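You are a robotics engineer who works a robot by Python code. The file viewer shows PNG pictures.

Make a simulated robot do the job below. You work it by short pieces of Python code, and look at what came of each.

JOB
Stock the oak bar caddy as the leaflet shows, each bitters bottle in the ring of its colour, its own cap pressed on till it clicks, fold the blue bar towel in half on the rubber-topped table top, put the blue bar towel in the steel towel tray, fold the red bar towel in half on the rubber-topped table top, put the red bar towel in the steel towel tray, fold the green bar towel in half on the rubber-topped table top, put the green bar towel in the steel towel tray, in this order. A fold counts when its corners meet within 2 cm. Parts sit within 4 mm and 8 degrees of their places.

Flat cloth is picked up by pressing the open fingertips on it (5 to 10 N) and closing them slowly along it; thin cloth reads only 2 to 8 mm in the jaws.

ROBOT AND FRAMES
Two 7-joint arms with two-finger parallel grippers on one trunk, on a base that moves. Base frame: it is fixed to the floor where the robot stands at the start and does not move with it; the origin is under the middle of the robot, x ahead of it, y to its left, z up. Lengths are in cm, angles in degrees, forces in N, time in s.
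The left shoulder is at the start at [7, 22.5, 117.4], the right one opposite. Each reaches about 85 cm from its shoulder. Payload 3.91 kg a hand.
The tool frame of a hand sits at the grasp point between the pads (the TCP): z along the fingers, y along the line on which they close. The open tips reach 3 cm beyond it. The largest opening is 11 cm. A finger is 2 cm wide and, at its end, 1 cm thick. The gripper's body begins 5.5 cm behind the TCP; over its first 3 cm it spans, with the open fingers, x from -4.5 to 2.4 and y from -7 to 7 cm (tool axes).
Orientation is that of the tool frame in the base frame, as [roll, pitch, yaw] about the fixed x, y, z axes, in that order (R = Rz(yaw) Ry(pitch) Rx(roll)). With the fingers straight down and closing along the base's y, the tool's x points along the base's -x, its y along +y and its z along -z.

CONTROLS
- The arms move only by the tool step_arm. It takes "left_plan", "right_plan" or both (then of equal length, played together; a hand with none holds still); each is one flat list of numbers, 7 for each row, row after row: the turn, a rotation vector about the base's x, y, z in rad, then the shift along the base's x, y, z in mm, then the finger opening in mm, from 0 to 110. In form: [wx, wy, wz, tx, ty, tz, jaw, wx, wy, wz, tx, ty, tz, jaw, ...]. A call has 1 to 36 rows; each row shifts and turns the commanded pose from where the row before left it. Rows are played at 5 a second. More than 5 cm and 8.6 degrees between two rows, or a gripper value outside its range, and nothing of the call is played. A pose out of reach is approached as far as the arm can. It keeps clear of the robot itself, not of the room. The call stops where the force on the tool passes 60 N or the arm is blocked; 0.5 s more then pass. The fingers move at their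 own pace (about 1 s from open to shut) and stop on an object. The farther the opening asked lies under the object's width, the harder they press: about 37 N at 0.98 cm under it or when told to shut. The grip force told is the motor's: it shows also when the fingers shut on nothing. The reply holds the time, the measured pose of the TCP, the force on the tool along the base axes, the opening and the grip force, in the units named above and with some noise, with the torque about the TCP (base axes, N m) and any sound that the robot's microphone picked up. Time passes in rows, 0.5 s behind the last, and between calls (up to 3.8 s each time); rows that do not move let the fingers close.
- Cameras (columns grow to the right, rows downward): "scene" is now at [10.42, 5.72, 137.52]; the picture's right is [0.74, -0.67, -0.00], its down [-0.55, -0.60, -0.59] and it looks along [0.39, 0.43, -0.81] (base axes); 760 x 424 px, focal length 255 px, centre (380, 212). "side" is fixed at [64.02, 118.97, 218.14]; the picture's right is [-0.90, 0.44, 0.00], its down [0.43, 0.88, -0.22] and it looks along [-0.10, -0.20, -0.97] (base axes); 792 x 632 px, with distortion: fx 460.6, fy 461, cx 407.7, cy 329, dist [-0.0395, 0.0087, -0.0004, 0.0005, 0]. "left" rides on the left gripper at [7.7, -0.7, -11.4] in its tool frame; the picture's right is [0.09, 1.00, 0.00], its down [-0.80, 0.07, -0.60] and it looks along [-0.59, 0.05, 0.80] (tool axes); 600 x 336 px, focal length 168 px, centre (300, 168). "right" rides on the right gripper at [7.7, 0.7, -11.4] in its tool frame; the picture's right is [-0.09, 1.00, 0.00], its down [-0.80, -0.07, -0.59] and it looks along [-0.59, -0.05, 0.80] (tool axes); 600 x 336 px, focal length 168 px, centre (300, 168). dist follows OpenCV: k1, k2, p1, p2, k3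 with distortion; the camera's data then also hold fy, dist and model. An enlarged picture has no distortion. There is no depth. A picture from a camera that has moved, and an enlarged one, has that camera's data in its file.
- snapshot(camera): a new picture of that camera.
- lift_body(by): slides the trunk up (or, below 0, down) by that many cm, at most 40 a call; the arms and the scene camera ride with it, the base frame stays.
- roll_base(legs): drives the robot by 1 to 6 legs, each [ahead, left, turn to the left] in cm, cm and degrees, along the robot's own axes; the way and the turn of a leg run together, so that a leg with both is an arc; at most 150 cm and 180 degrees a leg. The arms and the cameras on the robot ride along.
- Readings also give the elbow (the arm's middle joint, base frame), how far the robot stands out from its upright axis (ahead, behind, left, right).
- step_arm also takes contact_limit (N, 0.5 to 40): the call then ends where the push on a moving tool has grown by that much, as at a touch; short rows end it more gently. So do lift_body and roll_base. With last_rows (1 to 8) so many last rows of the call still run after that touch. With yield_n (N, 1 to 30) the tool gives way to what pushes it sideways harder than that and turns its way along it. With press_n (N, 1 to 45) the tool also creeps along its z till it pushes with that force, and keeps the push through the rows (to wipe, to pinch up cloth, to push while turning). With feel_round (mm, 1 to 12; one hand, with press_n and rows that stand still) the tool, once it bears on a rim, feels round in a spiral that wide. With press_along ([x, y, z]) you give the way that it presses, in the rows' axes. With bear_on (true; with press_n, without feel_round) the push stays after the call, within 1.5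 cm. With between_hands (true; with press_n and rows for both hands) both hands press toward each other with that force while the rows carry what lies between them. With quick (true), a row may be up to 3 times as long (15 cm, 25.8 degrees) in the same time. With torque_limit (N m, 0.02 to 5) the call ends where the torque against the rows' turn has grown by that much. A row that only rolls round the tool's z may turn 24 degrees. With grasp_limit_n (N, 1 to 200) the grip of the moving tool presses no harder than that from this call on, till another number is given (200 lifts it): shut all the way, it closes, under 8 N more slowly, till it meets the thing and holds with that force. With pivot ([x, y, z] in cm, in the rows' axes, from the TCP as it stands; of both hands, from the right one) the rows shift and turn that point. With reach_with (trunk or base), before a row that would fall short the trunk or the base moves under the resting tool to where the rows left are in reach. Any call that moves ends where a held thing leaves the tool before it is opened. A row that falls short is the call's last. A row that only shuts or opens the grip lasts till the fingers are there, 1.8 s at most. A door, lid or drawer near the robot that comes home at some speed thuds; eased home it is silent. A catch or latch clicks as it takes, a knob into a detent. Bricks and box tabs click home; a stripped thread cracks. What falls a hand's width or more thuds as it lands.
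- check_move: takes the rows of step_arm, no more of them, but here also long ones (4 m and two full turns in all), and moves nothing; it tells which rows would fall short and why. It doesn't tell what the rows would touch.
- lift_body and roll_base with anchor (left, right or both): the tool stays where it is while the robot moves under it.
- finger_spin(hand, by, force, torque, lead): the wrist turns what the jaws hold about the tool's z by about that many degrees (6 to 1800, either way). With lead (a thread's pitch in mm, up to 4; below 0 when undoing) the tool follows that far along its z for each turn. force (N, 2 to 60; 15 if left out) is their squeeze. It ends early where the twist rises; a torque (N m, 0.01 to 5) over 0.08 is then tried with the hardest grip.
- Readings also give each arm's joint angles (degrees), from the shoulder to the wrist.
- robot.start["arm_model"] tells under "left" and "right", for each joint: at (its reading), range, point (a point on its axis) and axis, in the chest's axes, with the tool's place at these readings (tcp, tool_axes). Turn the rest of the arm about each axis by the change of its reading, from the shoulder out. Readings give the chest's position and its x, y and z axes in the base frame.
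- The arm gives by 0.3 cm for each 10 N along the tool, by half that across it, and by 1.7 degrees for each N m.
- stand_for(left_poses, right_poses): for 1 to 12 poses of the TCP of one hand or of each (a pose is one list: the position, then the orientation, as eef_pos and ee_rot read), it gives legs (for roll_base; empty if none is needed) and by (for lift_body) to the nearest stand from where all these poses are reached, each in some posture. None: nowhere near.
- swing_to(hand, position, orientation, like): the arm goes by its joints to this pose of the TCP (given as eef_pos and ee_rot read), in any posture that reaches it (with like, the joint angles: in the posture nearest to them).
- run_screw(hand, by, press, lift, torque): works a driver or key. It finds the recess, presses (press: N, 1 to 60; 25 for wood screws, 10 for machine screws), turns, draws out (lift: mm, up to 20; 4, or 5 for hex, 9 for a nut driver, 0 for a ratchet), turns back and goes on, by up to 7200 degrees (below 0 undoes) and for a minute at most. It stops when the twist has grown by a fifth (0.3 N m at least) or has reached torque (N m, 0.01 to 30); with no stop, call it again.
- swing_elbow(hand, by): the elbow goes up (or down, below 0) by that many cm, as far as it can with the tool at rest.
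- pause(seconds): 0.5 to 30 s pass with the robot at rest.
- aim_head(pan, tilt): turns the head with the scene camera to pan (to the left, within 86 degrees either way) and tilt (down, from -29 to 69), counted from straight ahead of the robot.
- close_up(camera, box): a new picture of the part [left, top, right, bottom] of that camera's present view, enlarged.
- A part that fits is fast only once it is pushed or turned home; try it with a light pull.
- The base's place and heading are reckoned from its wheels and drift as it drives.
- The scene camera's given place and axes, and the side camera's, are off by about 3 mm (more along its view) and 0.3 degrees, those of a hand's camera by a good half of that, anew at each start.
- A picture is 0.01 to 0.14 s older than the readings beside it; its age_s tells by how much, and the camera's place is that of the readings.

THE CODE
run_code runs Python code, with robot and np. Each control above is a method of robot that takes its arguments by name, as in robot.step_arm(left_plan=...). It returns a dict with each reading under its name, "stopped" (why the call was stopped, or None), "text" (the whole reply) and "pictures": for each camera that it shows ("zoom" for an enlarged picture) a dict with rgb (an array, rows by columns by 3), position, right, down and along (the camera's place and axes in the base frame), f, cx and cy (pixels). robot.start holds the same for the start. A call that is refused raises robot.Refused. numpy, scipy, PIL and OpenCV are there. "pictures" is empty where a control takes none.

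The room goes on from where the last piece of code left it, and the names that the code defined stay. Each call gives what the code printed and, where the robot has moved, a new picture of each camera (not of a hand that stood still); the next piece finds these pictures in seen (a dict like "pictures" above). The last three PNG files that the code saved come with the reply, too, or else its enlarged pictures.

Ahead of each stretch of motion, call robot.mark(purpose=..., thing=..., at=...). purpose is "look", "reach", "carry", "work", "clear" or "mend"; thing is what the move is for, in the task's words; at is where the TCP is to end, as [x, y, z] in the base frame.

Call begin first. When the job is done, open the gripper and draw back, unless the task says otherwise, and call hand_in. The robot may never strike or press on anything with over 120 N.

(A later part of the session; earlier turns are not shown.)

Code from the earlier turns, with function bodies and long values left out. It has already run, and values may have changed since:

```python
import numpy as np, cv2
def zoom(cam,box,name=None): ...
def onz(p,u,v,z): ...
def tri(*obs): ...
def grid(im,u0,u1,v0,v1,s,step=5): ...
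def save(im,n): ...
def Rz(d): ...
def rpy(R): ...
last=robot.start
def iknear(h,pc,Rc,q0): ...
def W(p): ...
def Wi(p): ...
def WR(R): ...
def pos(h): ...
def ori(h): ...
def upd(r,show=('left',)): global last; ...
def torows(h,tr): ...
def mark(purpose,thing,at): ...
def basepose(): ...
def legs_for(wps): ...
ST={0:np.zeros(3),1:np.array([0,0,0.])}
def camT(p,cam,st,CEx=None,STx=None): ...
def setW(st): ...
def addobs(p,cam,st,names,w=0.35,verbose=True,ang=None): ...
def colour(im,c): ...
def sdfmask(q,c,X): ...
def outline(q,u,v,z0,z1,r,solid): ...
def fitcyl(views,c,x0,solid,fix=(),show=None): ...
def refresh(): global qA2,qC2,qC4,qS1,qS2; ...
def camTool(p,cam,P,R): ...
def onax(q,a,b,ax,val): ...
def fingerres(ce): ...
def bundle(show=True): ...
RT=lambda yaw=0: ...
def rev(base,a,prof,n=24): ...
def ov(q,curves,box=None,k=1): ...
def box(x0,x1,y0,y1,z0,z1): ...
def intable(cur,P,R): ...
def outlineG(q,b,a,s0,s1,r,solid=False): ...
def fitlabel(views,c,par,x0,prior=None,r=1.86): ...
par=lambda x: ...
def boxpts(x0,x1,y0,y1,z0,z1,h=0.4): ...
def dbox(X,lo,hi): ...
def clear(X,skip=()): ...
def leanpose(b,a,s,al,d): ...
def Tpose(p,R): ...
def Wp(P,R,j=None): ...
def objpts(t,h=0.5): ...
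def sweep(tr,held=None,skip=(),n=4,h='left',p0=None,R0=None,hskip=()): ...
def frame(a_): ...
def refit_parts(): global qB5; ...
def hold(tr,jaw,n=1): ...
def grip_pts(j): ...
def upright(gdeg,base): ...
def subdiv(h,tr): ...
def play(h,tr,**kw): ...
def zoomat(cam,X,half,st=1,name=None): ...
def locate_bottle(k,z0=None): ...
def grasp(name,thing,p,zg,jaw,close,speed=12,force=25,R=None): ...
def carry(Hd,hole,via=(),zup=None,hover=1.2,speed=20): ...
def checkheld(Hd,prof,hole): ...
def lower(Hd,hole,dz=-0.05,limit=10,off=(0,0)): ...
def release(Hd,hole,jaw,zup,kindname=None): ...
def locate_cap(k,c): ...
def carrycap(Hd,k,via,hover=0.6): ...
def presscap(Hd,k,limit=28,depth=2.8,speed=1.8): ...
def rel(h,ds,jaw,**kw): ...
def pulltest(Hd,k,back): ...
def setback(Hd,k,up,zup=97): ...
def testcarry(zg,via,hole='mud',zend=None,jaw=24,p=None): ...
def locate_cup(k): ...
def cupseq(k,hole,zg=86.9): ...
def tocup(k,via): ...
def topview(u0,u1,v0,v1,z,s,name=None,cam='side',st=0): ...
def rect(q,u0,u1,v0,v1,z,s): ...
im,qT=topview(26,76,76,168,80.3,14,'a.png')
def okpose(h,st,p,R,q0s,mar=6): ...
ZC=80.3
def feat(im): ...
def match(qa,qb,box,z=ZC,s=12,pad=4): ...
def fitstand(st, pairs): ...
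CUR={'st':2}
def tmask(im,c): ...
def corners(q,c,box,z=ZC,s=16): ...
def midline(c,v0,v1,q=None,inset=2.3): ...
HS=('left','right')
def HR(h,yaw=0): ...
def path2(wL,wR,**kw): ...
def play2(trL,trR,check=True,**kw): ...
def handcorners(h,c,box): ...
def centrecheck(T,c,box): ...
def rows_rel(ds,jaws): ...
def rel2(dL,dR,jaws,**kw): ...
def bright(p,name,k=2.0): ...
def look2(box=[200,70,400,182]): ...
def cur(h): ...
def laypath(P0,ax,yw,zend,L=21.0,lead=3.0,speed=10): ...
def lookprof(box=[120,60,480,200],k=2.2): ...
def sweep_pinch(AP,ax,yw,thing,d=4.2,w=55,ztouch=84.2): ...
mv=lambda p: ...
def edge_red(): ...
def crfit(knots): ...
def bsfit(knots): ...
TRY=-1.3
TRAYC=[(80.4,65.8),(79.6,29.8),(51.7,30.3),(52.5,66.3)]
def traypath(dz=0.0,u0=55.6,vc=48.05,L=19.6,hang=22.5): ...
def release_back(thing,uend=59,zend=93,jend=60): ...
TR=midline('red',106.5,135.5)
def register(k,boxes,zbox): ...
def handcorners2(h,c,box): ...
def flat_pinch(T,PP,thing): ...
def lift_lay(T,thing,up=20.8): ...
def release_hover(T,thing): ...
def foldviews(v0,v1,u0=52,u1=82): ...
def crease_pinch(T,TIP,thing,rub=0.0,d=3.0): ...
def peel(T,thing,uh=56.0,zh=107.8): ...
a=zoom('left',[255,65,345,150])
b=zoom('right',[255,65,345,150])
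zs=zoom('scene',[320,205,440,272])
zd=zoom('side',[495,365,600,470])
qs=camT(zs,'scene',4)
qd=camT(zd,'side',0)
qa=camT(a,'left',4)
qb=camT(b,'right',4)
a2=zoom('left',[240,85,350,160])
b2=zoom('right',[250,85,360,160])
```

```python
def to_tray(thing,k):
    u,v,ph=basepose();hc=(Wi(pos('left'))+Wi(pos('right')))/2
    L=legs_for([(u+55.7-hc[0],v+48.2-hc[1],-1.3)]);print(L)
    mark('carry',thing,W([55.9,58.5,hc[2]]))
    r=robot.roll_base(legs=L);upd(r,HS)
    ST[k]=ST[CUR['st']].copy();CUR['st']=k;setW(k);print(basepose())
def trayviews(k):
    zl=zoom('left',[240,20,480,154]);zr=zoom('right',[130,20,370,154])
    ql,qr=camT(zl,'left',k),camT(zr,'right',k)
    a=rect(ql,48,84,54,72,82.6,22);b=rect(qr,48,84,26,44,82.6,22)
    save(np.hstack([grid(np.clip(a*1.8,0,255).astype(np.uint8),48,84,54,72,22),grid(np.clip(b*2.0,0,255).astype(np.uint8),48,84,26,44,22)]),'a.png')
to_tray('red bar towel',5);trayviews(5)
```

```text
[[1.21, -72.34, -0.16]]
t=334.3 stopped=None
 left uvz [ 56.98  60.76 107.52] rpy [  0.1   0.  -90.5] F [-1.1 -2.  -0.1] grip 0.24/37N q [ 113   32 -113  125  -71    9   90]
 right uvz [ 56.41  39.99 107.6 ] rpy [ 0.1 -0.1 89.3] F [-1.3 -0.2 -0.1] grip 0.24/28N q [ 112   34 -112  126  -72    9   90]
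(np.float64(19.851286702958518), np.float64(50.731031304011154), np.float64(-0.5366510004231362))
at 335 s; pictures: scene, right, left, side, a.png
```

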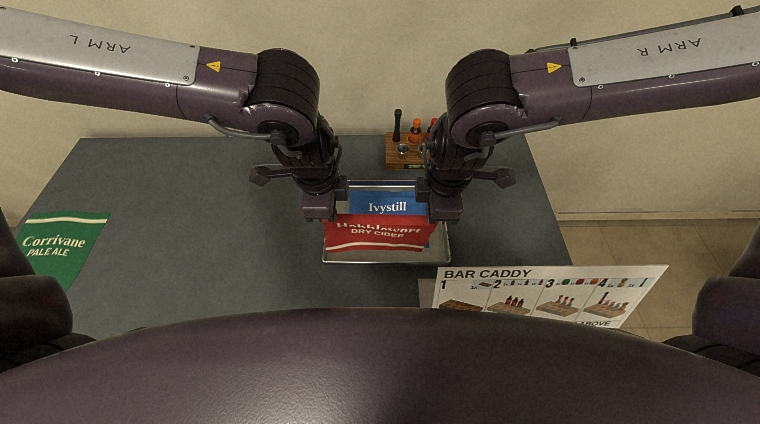

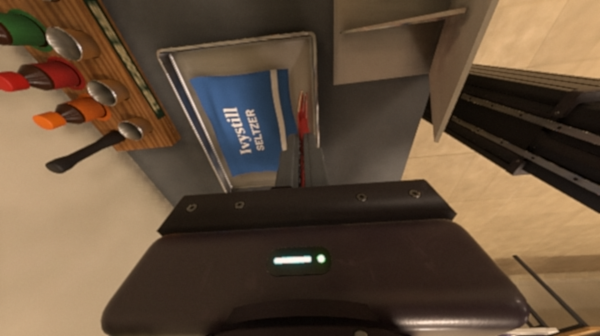

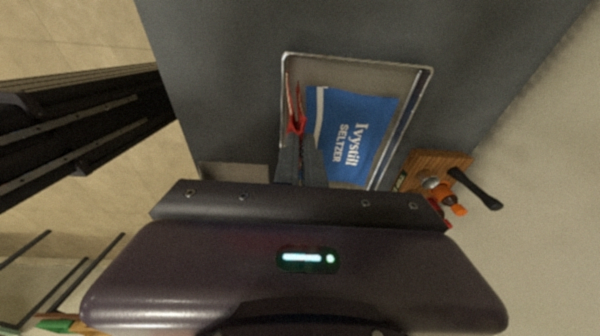

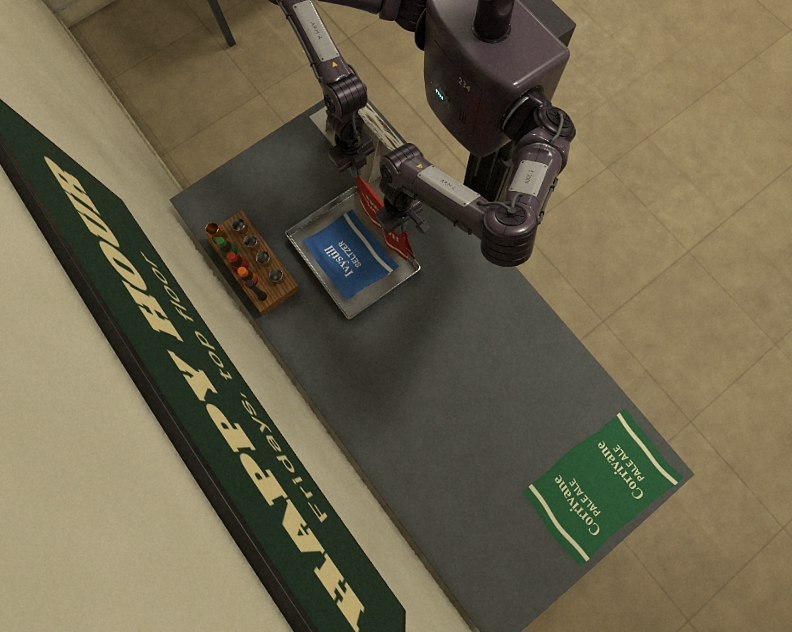

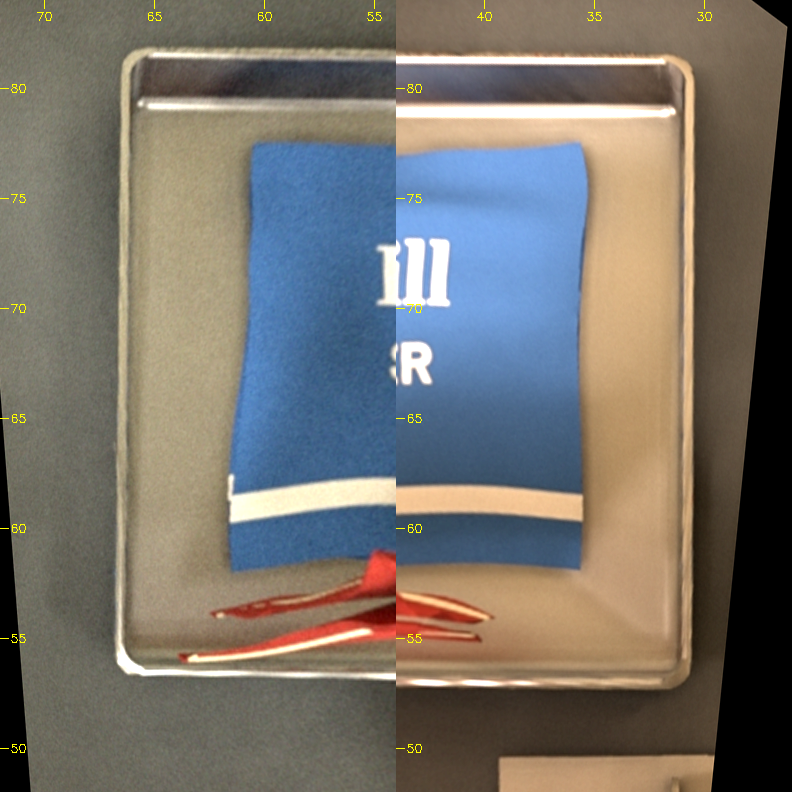

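```python
fitstand(5,list(zip(TRAYC,[(81.8,66.5),(81.45,30.5),(52.65,30.6),(53.4,66.75)])))
def traypath2(hang,dz0,dz1,u0=56.5,uend=75.2,vc=48.0):
    ax=Rz(TRY)@np.array([1.,0,0]);n=Rz(TRY)@np.array([0,1.,0]);half=np.linalg.norm((pos('left')-pos('right'))[:2])/2
    L=uend-u0;zt=80.4+dz0+22.5;H=zt-(84.8+dz1)
    pts=[(0.0,zt+1.2),(1.2,zt-0.5),(5.2,zt-0.2*H),(11.3,zt-0.55*H),(L-2.2,zt-0.87*H),(L,zt-H)];w={}
    for h in HS:
        e=22.5-hang[h];w[h]=[]
        for d,z in pts:
            f=d/L;w[h].append(Wp(np.array([u0,vc+(66.05-u0)*0.023,z-e*(1-f)])+n*half*(1 if h=='left' else -1)+ax*(d-e*f),HR(h,TRY),0))
    return path2(w['left'],w['right'],speed=10,acc=12,rad=2.5)
print([Wi(pos(h)) for h in HS])
trL,trR=traypath2({'left':20.3,'right':21.4},0.2,0.6);print(len(trL),Wi(trL[-1][0]),Wi(trR[-1][0]))
mark('carry','red bar towel',trL[-1][0]);play2(trL,trR)
def trayshot(k,g=1.5):
    qs=camT(zoom('scene',[305,170,460,270]),'scene',k)
    save(grid(np.clip(rect(qs,50,82,28,68,81.0,22)*g,0,255).astype(np.uint8),50,82,28,68,22),'b.png')
    a=zoom('left',[80,70,350,221]);b=zoom('right',[250,80,520,231])
    save(np.clip(np.vstack([cv2.resize(x['rgb'],None,fx=1.6,fy=1.6) for x in (a,b)])*g,0,255).astype(np.uint8),'a.png')
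trayshot(5)
```

```text
stand 5 [-2.6  -6.25 -3.84] residuals [0.28 0.42 0.49 0.22]
[array([ 55.81,  60.32, 107.52]), array([ 55.06,  39.55, 107.6 ])]
20 [73.23 58.23 85.4 ] [73.86 37.43 85.4 ]
t=339.6 stopped=None
 left uvz [73.2  58.11 85.36] rpy [  0.1   0.  -91. ] F [-1.4  2.8 -1.1] grip 0.24/37N q [  82    7 -126   60  -53   10   58]
 right uvz [73.89 37.36 85.39] rpy [ 0.1 -0.2 88.8] F [-0.6 -0.3  0.9] grip 0.24/28N q [  82   12 -125   60  -54   10   54]
 > left joints allow a turn about the tool's z of: [240.0, -270.0]
 > right joints allow a turn about the tool's z of: [290.0, -240.0]
at 340 s; pictures: scene, right, left, side, b.png, a.png
```

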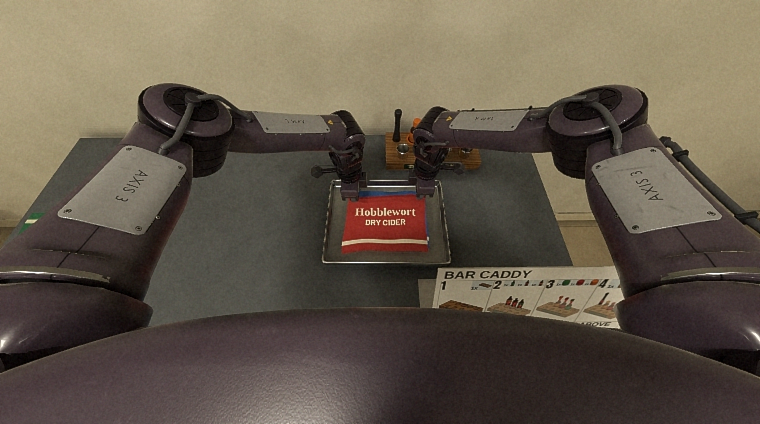

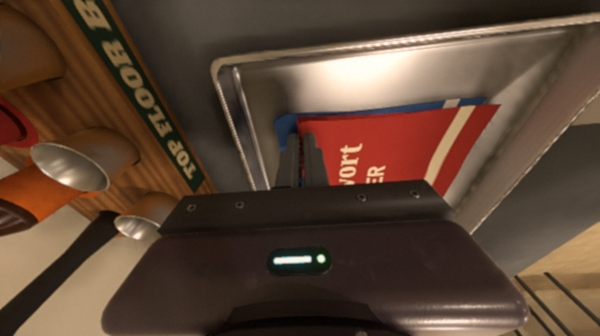

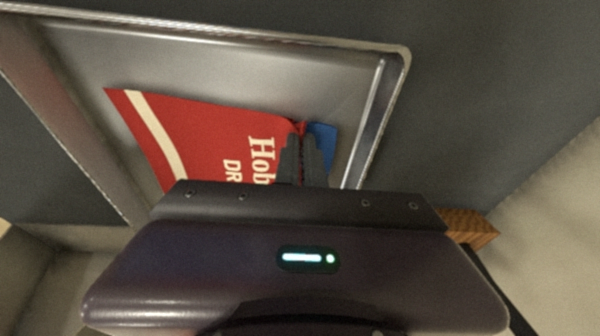

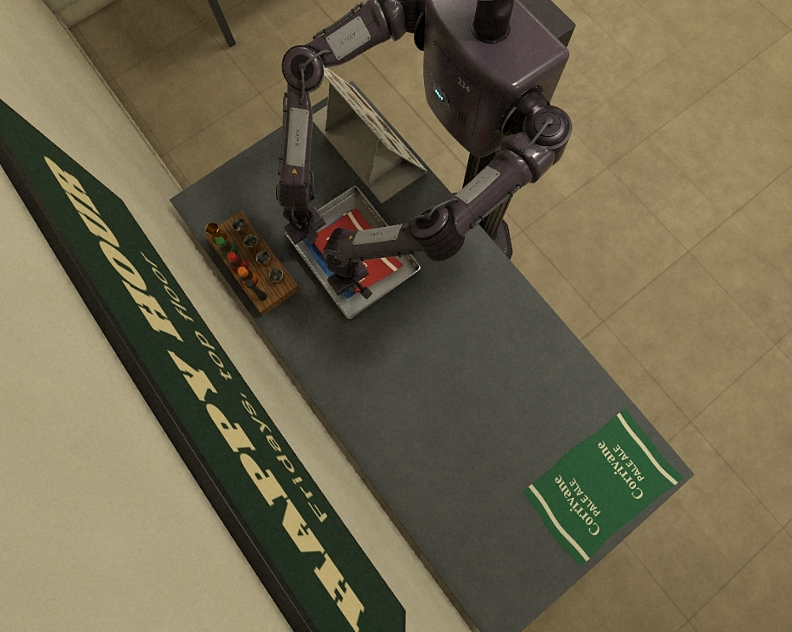

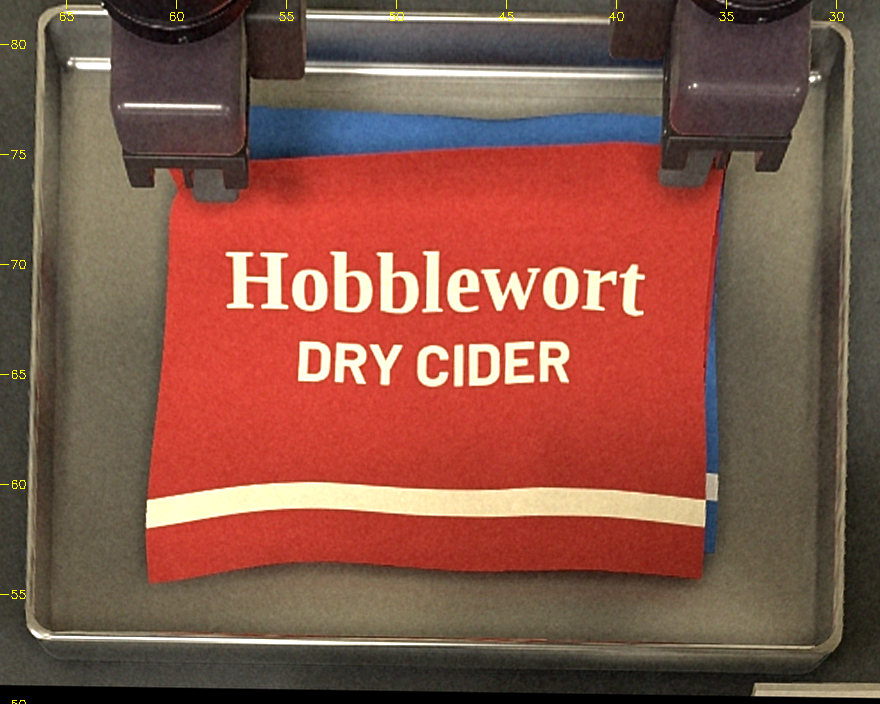

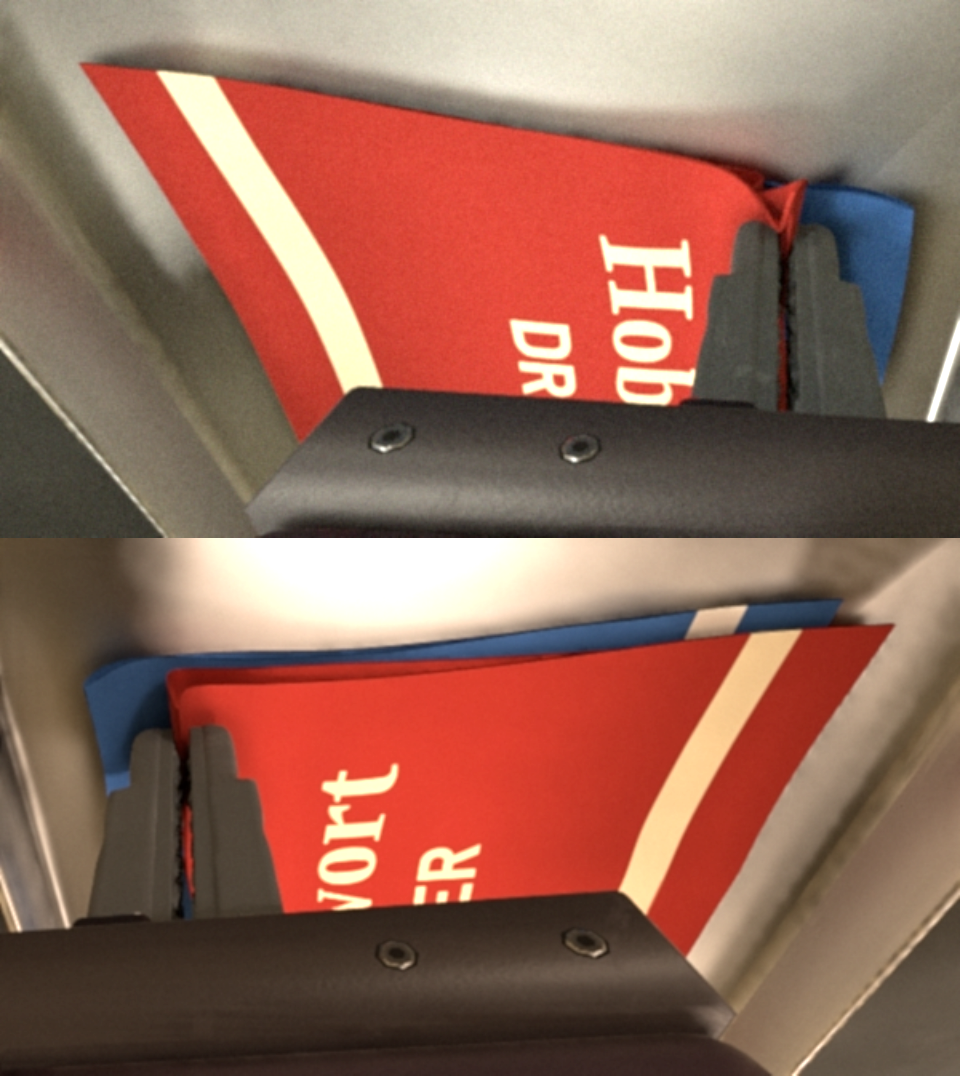

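```python
axT=Rz(TRY)@np.array([1.,0,0]);P={h:Wi(pos(h)) for h in HS}
trL,trR=path2(*[[Wp(np.r_[(P[h]+axT*d)[:2],85.4],HR(h,TRY),0)] for h,d in (('left',1.8),('right',1.5))],speed=4,acc=10)
mark('carry','red bar towel',trL[-1][0]);play2(trL,trR)
trayshot(5)
```

```text
t=341.1 stopped=None
 left uvz [74.98 58.11 85.41] rpy [  0.   -0.1 -91.5] F [ 0.  -2.8 -1.5] grip 0.24/37N q [  81    5 -127   54  -54   13   56]
 right uvz [75.38 37.28 85.33] rpy [ 0.1 -0.2 88.8] F [-1.1  0.8 -0.3] grip 0.24/29N q [  81   10 -126   54  -54   13   52]
 > left joints allow a turn about the tool's z of: [240.0, -270.0]
 > right joints allow a turn about the tool's z of: [290.0, -240.0]
at 341 s; pictures: scene, right, left, side, b.png, a.png
```

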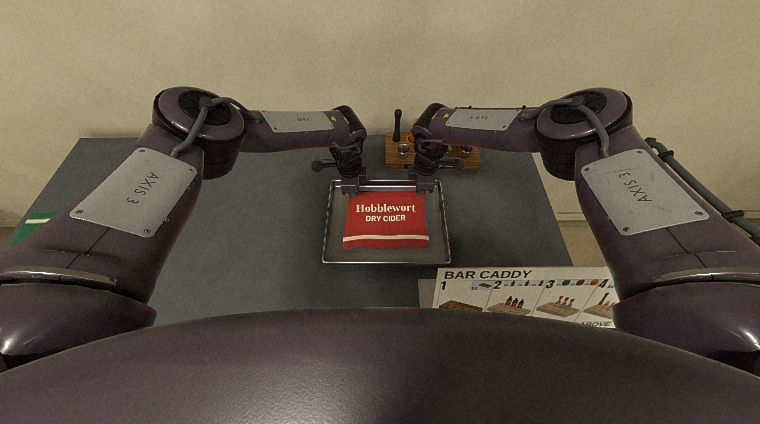

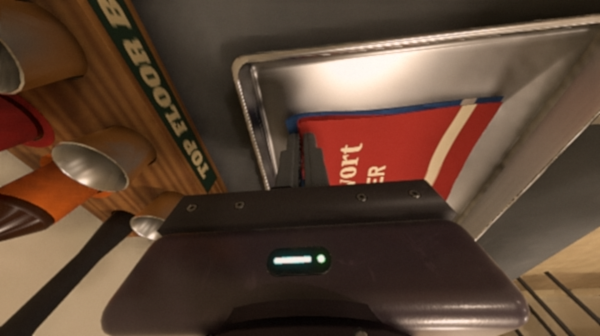

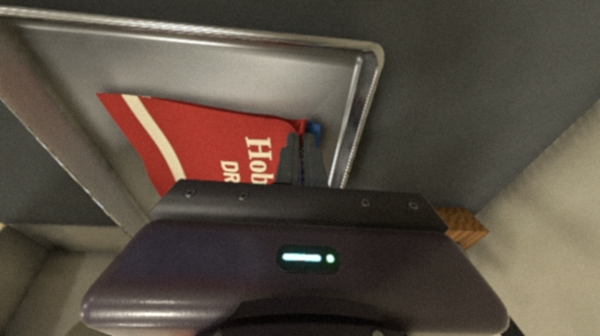

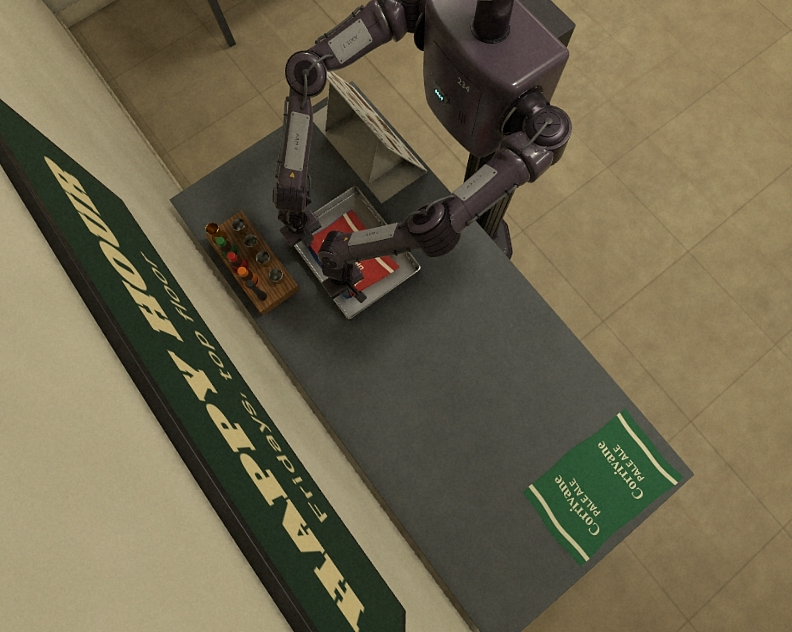

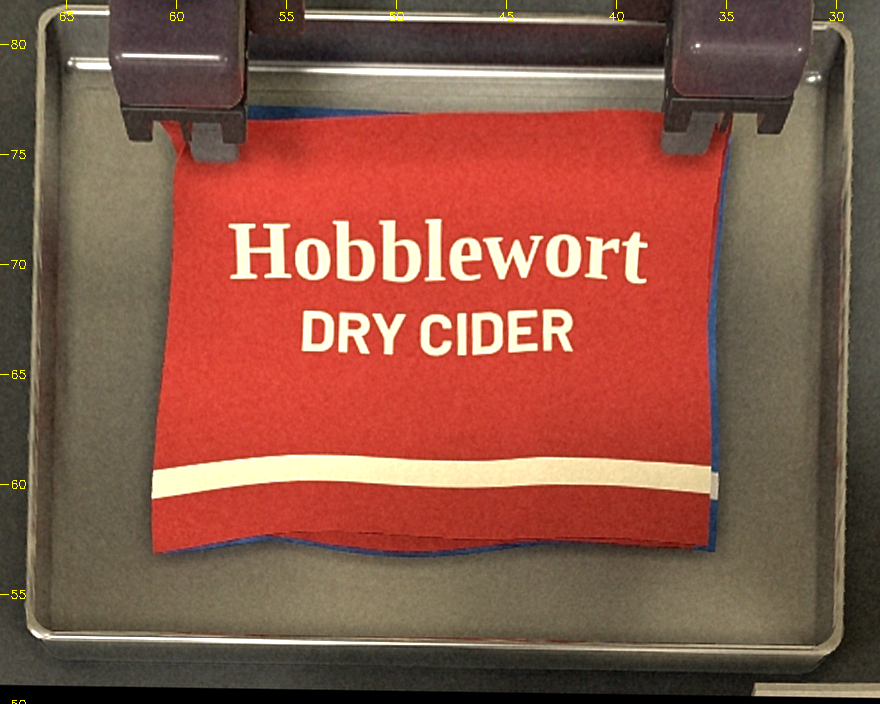

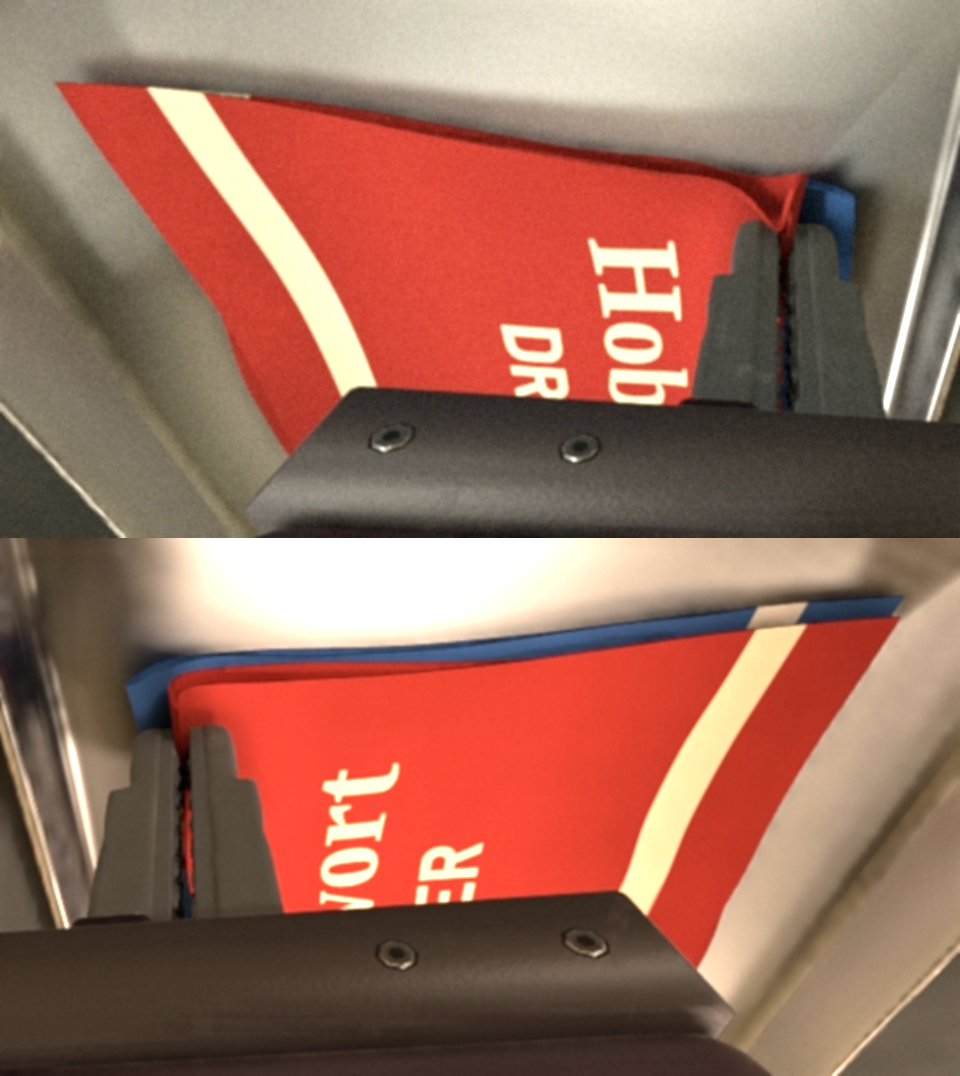

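```python
release_back('red bar towel')
qs=camT(zoom('scene',[305,170,460,270]),'scene',5)
save(grid(np.clip(rect(qs,50,82,28,68,81.0,22)*1.5,0,255).astype(np.uint8),50,82,28,68,22),'b.png')
a=zoom('left',[260,60,460,172]);b=zoom('right',[150,70,350,182])
save(np.clip(np.vstack([cv2.resize(x['rgb'],None,fx=1.6,fy=1.6) for x in (a,b)])*1.5,0,255).astype(np.uint8),'a.png')
TG=midline('green',135.5,164);print({k:np.round(v,2) for k,v in TG.items() if k!='C'})
```

```text
t=345.2 stopped=None
 left uvz [59.02 58.14 93.04] rpy [ -0.3   0.4 -91.1] F [-1.8  0.4 -1.3] grip 5.94/0N q [  91   23 -119  104  -62   -6   79]
 right uvz [59.07 37.33 93.06] rpy [-0.5  0.1 88.9] F [ 0.3 -1.5  0.5] grip 5.94/0N q [  91   32 -120  107  -62   -8   74]
 > left joints allow a turn about the tool's z of: [260.0, -100.0]
 > right joints allow a turn about the tool's z of: [100.0, -260.0]
{'FL': [71.25, 161.44], 'FR': [71.0, 136.69], 'NL': [31.44, 162.62], 'NR': [31.19, 137.62]}
{'left': array([ 51.48, 159.35]), 'right': array([ 50.92, 138.58]), 'ax': array([ 1.  , -0.03,  0.  ]), 'yaw': np.float64(-1.53), 'ctr': array([ 51.22, 149.59])}
at 345 s; pictures: scene, right, left, side, b.png, a.png
```

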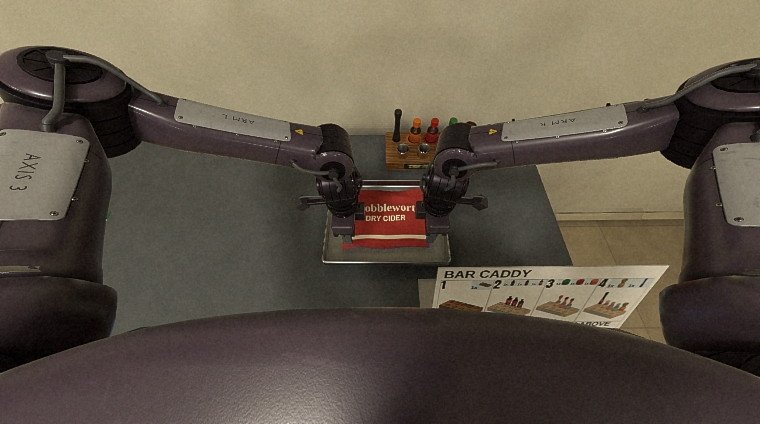

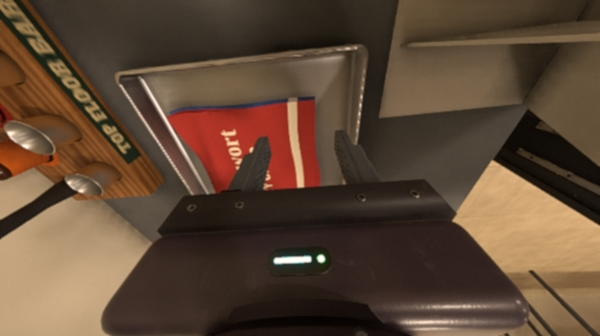

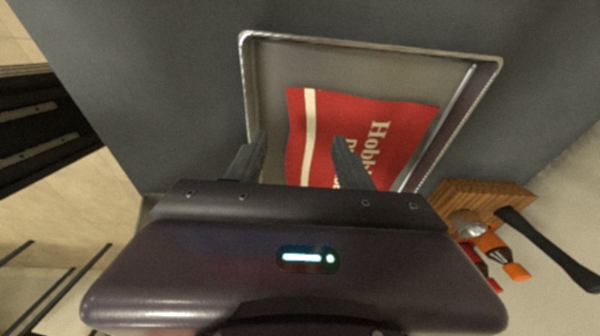

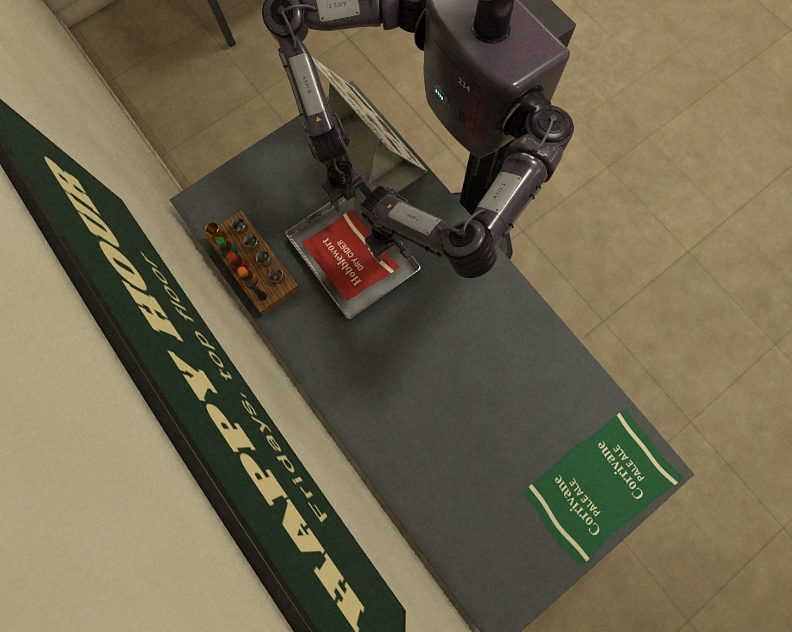

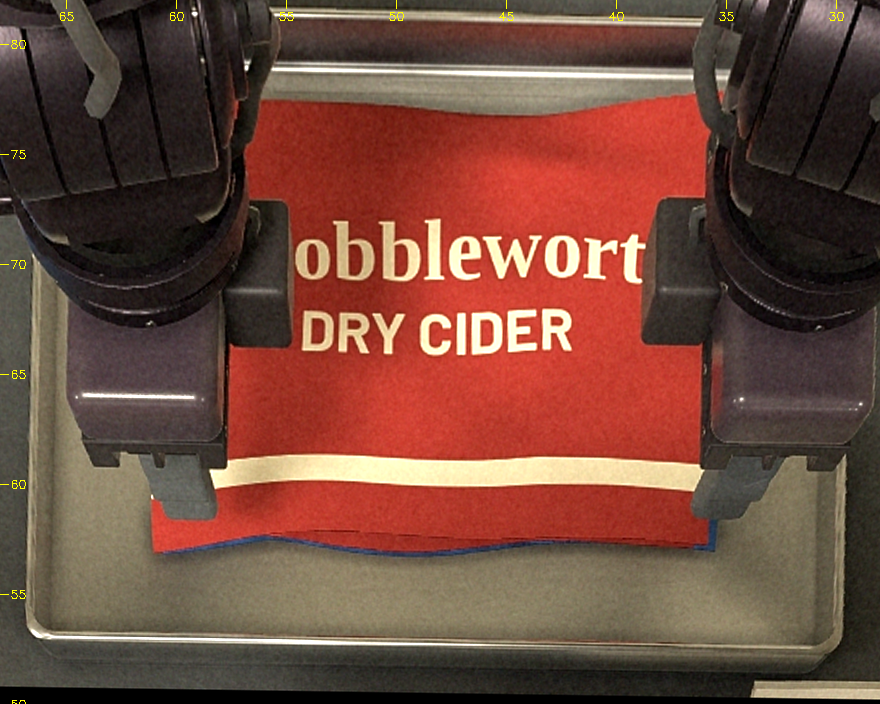

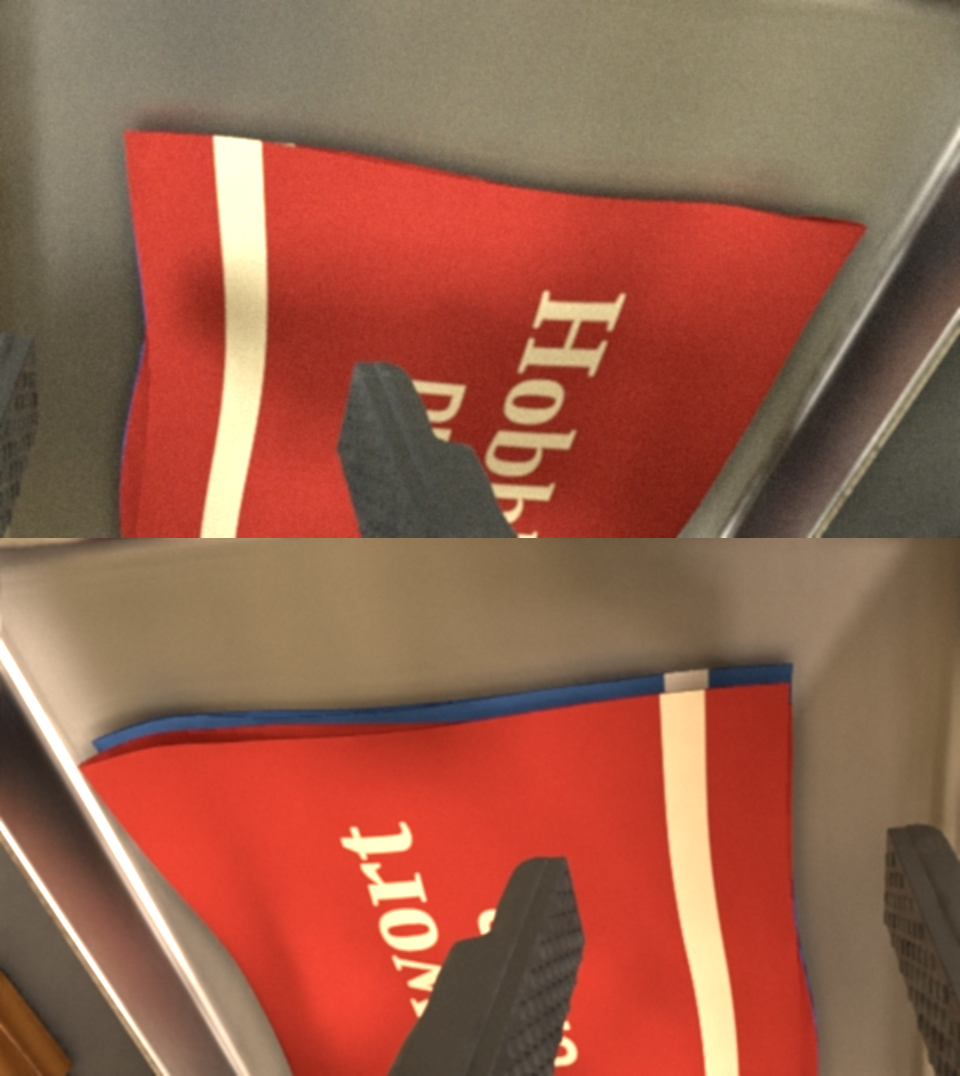

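```python
p=camT(robot.snapshot(camera='side')['pictures']['side'],'side',0)
im=rect(p,-60,45,60,200,0,5);im=grid(im,-60,45,60,200,5)
im=np.array(im);
for (u,v,r) in ((-1,148.5,27),(32,159,2.5)): cv2.circle(im,(int((200-v)*5),int((45-u)*5)),int(r*5),(255,0,0),1)
save(im,'a.png')
print(basepose(),legs_for([(-1,149.6,-1.5)]))
```

```text
(np.float64(18.60396952585334), np.float64(50.59939448771629), np.float64(-1.0414534888466385)) [[-21.79, 98.54, -0.46]]
at 345 s; pictures: a.png
```

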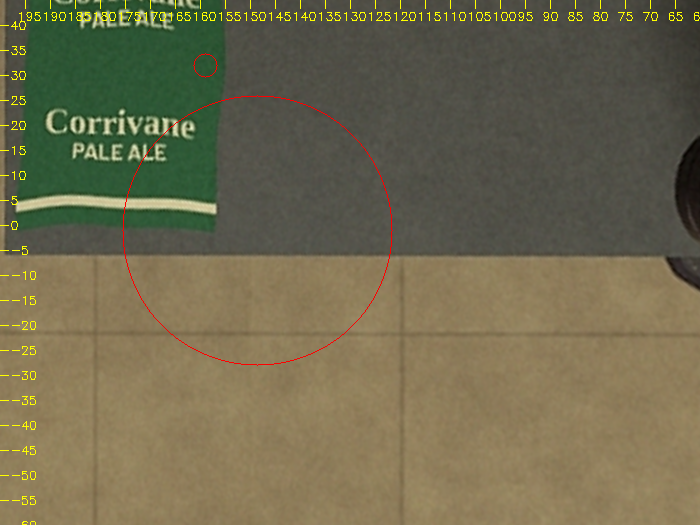

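```python
L=legs_for([(-1.2,149.6,-1.5)])
mark('reach','green bar towel',W([39,157,93]))
r=robot.roll_base(legs=L);upd(r,HS);print(basepose())
ST[6]=ST[5].copy();CUR['st']=6;setW(6)
zs=zoom('scene',[280,140,480,300],'b.png');qs=camT(zs,'scene',6)
for bx in [(58,70,139,150),(58,70,149,160),(35,48,143,155)]: print(bx,match(qT,qs,bx))
```

```text
t=350.7 stopped=None
 left uvz [ 37.34 157.11  93.03] rpy [ -0.3   0.4 -89.6] F [ 0.1  0.3 -0.2] grip 5.94/0N q [  91   23 -119  104  -62   -6   79]
 right uvz [ 37.93 136.32  93.02] rpy [-0.5  0.1 90.4] F [-0.5 -1.5  0.2] grip 5.94/0N q [  91   32 -120  107  -62   -8   74]
(np.float64(-2.5386234064176976), np.float64(148.5350823859502), np.float64(0.45854651115336154))
(58, 70, 139, 150) (array([-0.75,  1.16]), 0.9727060198783875)
(58, 70, 149, 160) (array([-0.85,  1.18]), 0.7272645831108093)
(35, 48, 143, 155) (array([-0.84,  0.93]), 0.9562171101570129)
at 351 s; pictures: scene, right, left, side, b.png
```

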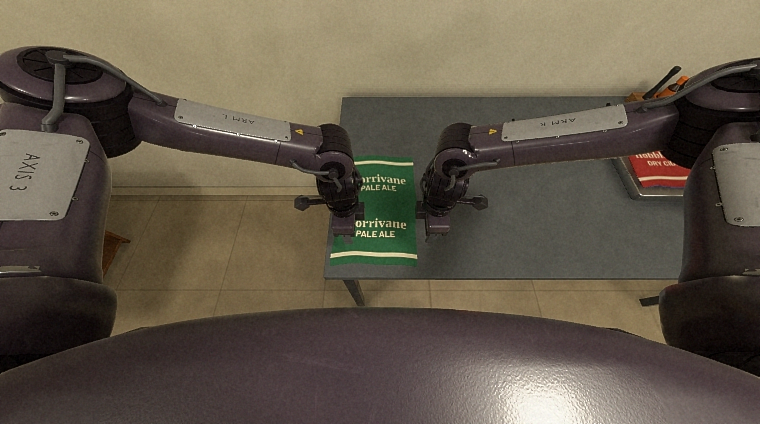

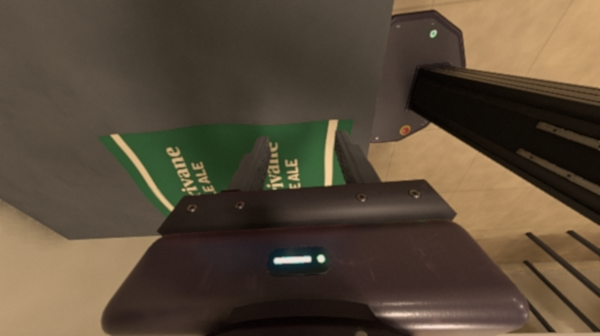

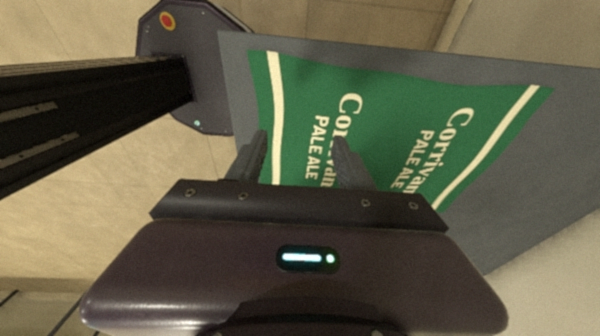

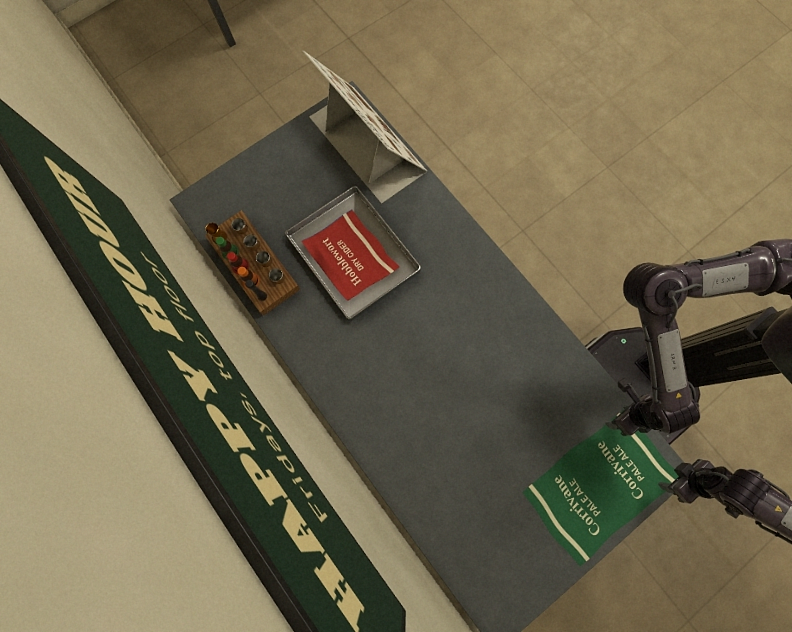

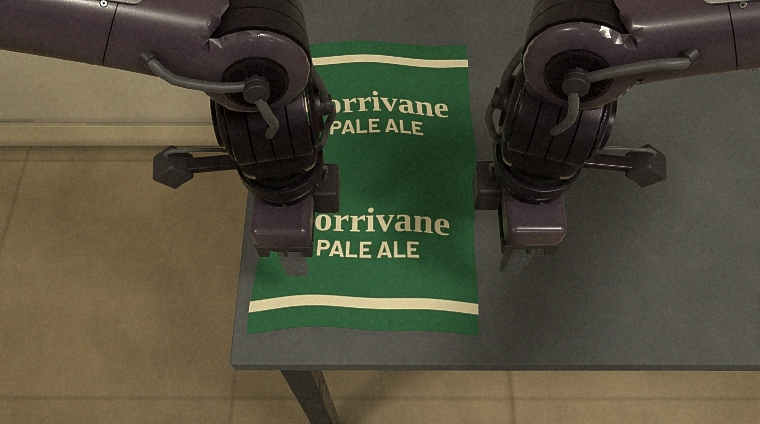

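```python
register(6,[(58,70,139,150),(58,70,143,153),(32,48,143,155),(32,46,138,148)],[280,140,480,300])
print(basepose())
def hc3(h,c,box,boxes):
    P=[]
    for b in boxes:
        z=zoom(h,b);q=camT(z,h,CUR['st']);f=cv2.GaussianBlur(z['rgb'].astype(np.float32),(0,0),1);m=(f[...,1]-f[...,0])/(f.sum(-1)+1)>0.08
        m=cv2.morphologyEx(m.astype(np.uint8),cv2.MORPH_OPEN,np.ones((2,2)));yy,xx=np.nonzero(m)
        d=((xx[:,None]-q['cx'])/q['f'])*q['right']+((yy[:,None]-q['cy'])/q['f'])*q['down']+q['along'];X=q['position']+d*((ZC-q['position'][2])/d[:,2:])
        P.append(X[(X[:,0]>box[0])&(X[:,0]<box[1])&(X[:,1]>box[2])&(X[:,1]<box[3])][:,:2])
    P=np.concatenate(P);sg=1 if h=='left' else -1
    return P[np.argmax(P@[1,sg])],P[np.argmax(P@[-1,sg])]
for h,bs in (('left',[[210,25,330,92],[470,60,590,127]]),('right',[[70,105,190,172],[280,95,400,162]])):
    F,N=hc3(h,'green',(29,74,134,165),bs);k='L' if h=='left' else 'R';print(h,F,N,(F+N)/2-(TG['C']['F'+k]+TG['C']['N'+k])/2)
save(np.zeros((10,10,3),np.uint8),'a.png')
```

```text
(58, 70, 139, 150) [-0.75  1.16] 0.97
(58, 70, 143, 153) [-0.79  1.16] 0.97
(32, 48, 143, 155) [-0.84  0.93] 0.97
(32, 46, 138, 148) [-0.77  0.93] 0.96
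stand 6 [-3.05 -7.58 -4.37] residuals [0.02 0.02 0.03 0.01]
[array([0.01, 0.02]), array([0.  , 0.02]), array([-0.04, -0.03]), array([-0.01, -0.03])]
(np.float64(-1.7345376791248721), np.float64(147.98633553318226), np.float64(-0.07258984751254616))
left [ 71.23 161.76] [ 31.34 162.65] [-0.06  0.18]
right [ 71.13 136.64] [ 30.88 137.33] [-0.09 -0.17]
at 351 s; pictures: a.png
```

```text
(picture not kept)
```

```python
PP={'left':np.array([51.45,159.4]),'right':np.array([50.87,138.5])}
flat_pinch(TG,PP,'green bar towel')
if min(last[h+'_grip_width'] for h in HS)>0.15:
    yw=TG['yaw'];ax=TG['ax'];P={h:Wi(pos(h)) for h in HS}
    w={h:[Wp(np.r_[(P[h]-ax*d)[:2],z],HR(h,yw),0) for d,z in ((0,100.5),(6,105),(15.5,105))] for h in HS}
    trL,trR=path2(w['left'],w['right'],speed=12,acc=10,rad=4)
    mark('work','green bar towel',trL[-1][0]);play2(trL,trR)
a=zoom('left',[255,65,345,150]);b=zoom('right',[255,65,345,150])
save(np.clip(np.hstack([cv2.resize(x['rgb'],None,fx=1.5,fy=1.5) for x in (a,b)])*1.6,0,255).astype(np.uint8),'a.png')
zs=zoom('scene',[310,200,440,273]);save(np.clip(zs['rgb']*1.8,0,255).astype(np.uint8),'b.png')
```

```text
t=353.7 stopped=None
 left uvz [ 51.42 159.47  83.58] rpy [  0.    0.  -91.5] F [-1.1  0.8 -1.2] grip 5.94/0N q [  80   12 -126   62  -52    7   55]
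 right uvz [ 50.81 138.55  83.6 ] rpy [-0.   0.2 88.5] F [-0.4 -1.7 -0.3] grip 5.94/0N q [  78   11 -121   62  -55    4   57]
 > left joints allow a turn about the tool's z of: [240.0, -280.0]
 > right joints allow a turn about the tool's z of: [270.0, -240.0]
t=357.1 stopped=None
 left uvz [ 51.61 159.46  83.15] rpy [  0.2   0.1 -91.4] F [2.7 0.8 4.5] grip 0.24/37N q [  79   11 -126   61  -51    8   54]
 right uvz [ 50.95 138.58  83.17] rpy [-0.3  0.3 88.4] F [ 0.5 -3.8  7.6] grip 0.24/37N q [  77   10 -121   60  -55    4   56]
 > left joints allow a turn about the tool's z of: [240.0, -270.0]
 > right joints allow a turn about the tool's z of: [270.0, -240.0]
t=361.8 stopped=None
 left uvz [ 35.99 159.89 104.7 ] rpy [ -0.1   0.  -91.5] F [-0.1  0.3  0.1] grip 0.24/37N q [ 106   36 -112  122  -72    4   83]
 right uvz [ 35.37 138.92 104.72] rpy [ 0.4 -0.3 88.5] F [-0.  -0.8 -0.7] grip 0.24/36N q [ 106   31 -112  121  -71    5   90]
 > left joints allow a turn about the tool's z of: [260.0, -90.0]
 > right joints allow a turn about the tool's z of: [80.0, -270.0]
at 363 s; pictures: scene, right, left, side, a.png, b.png
```

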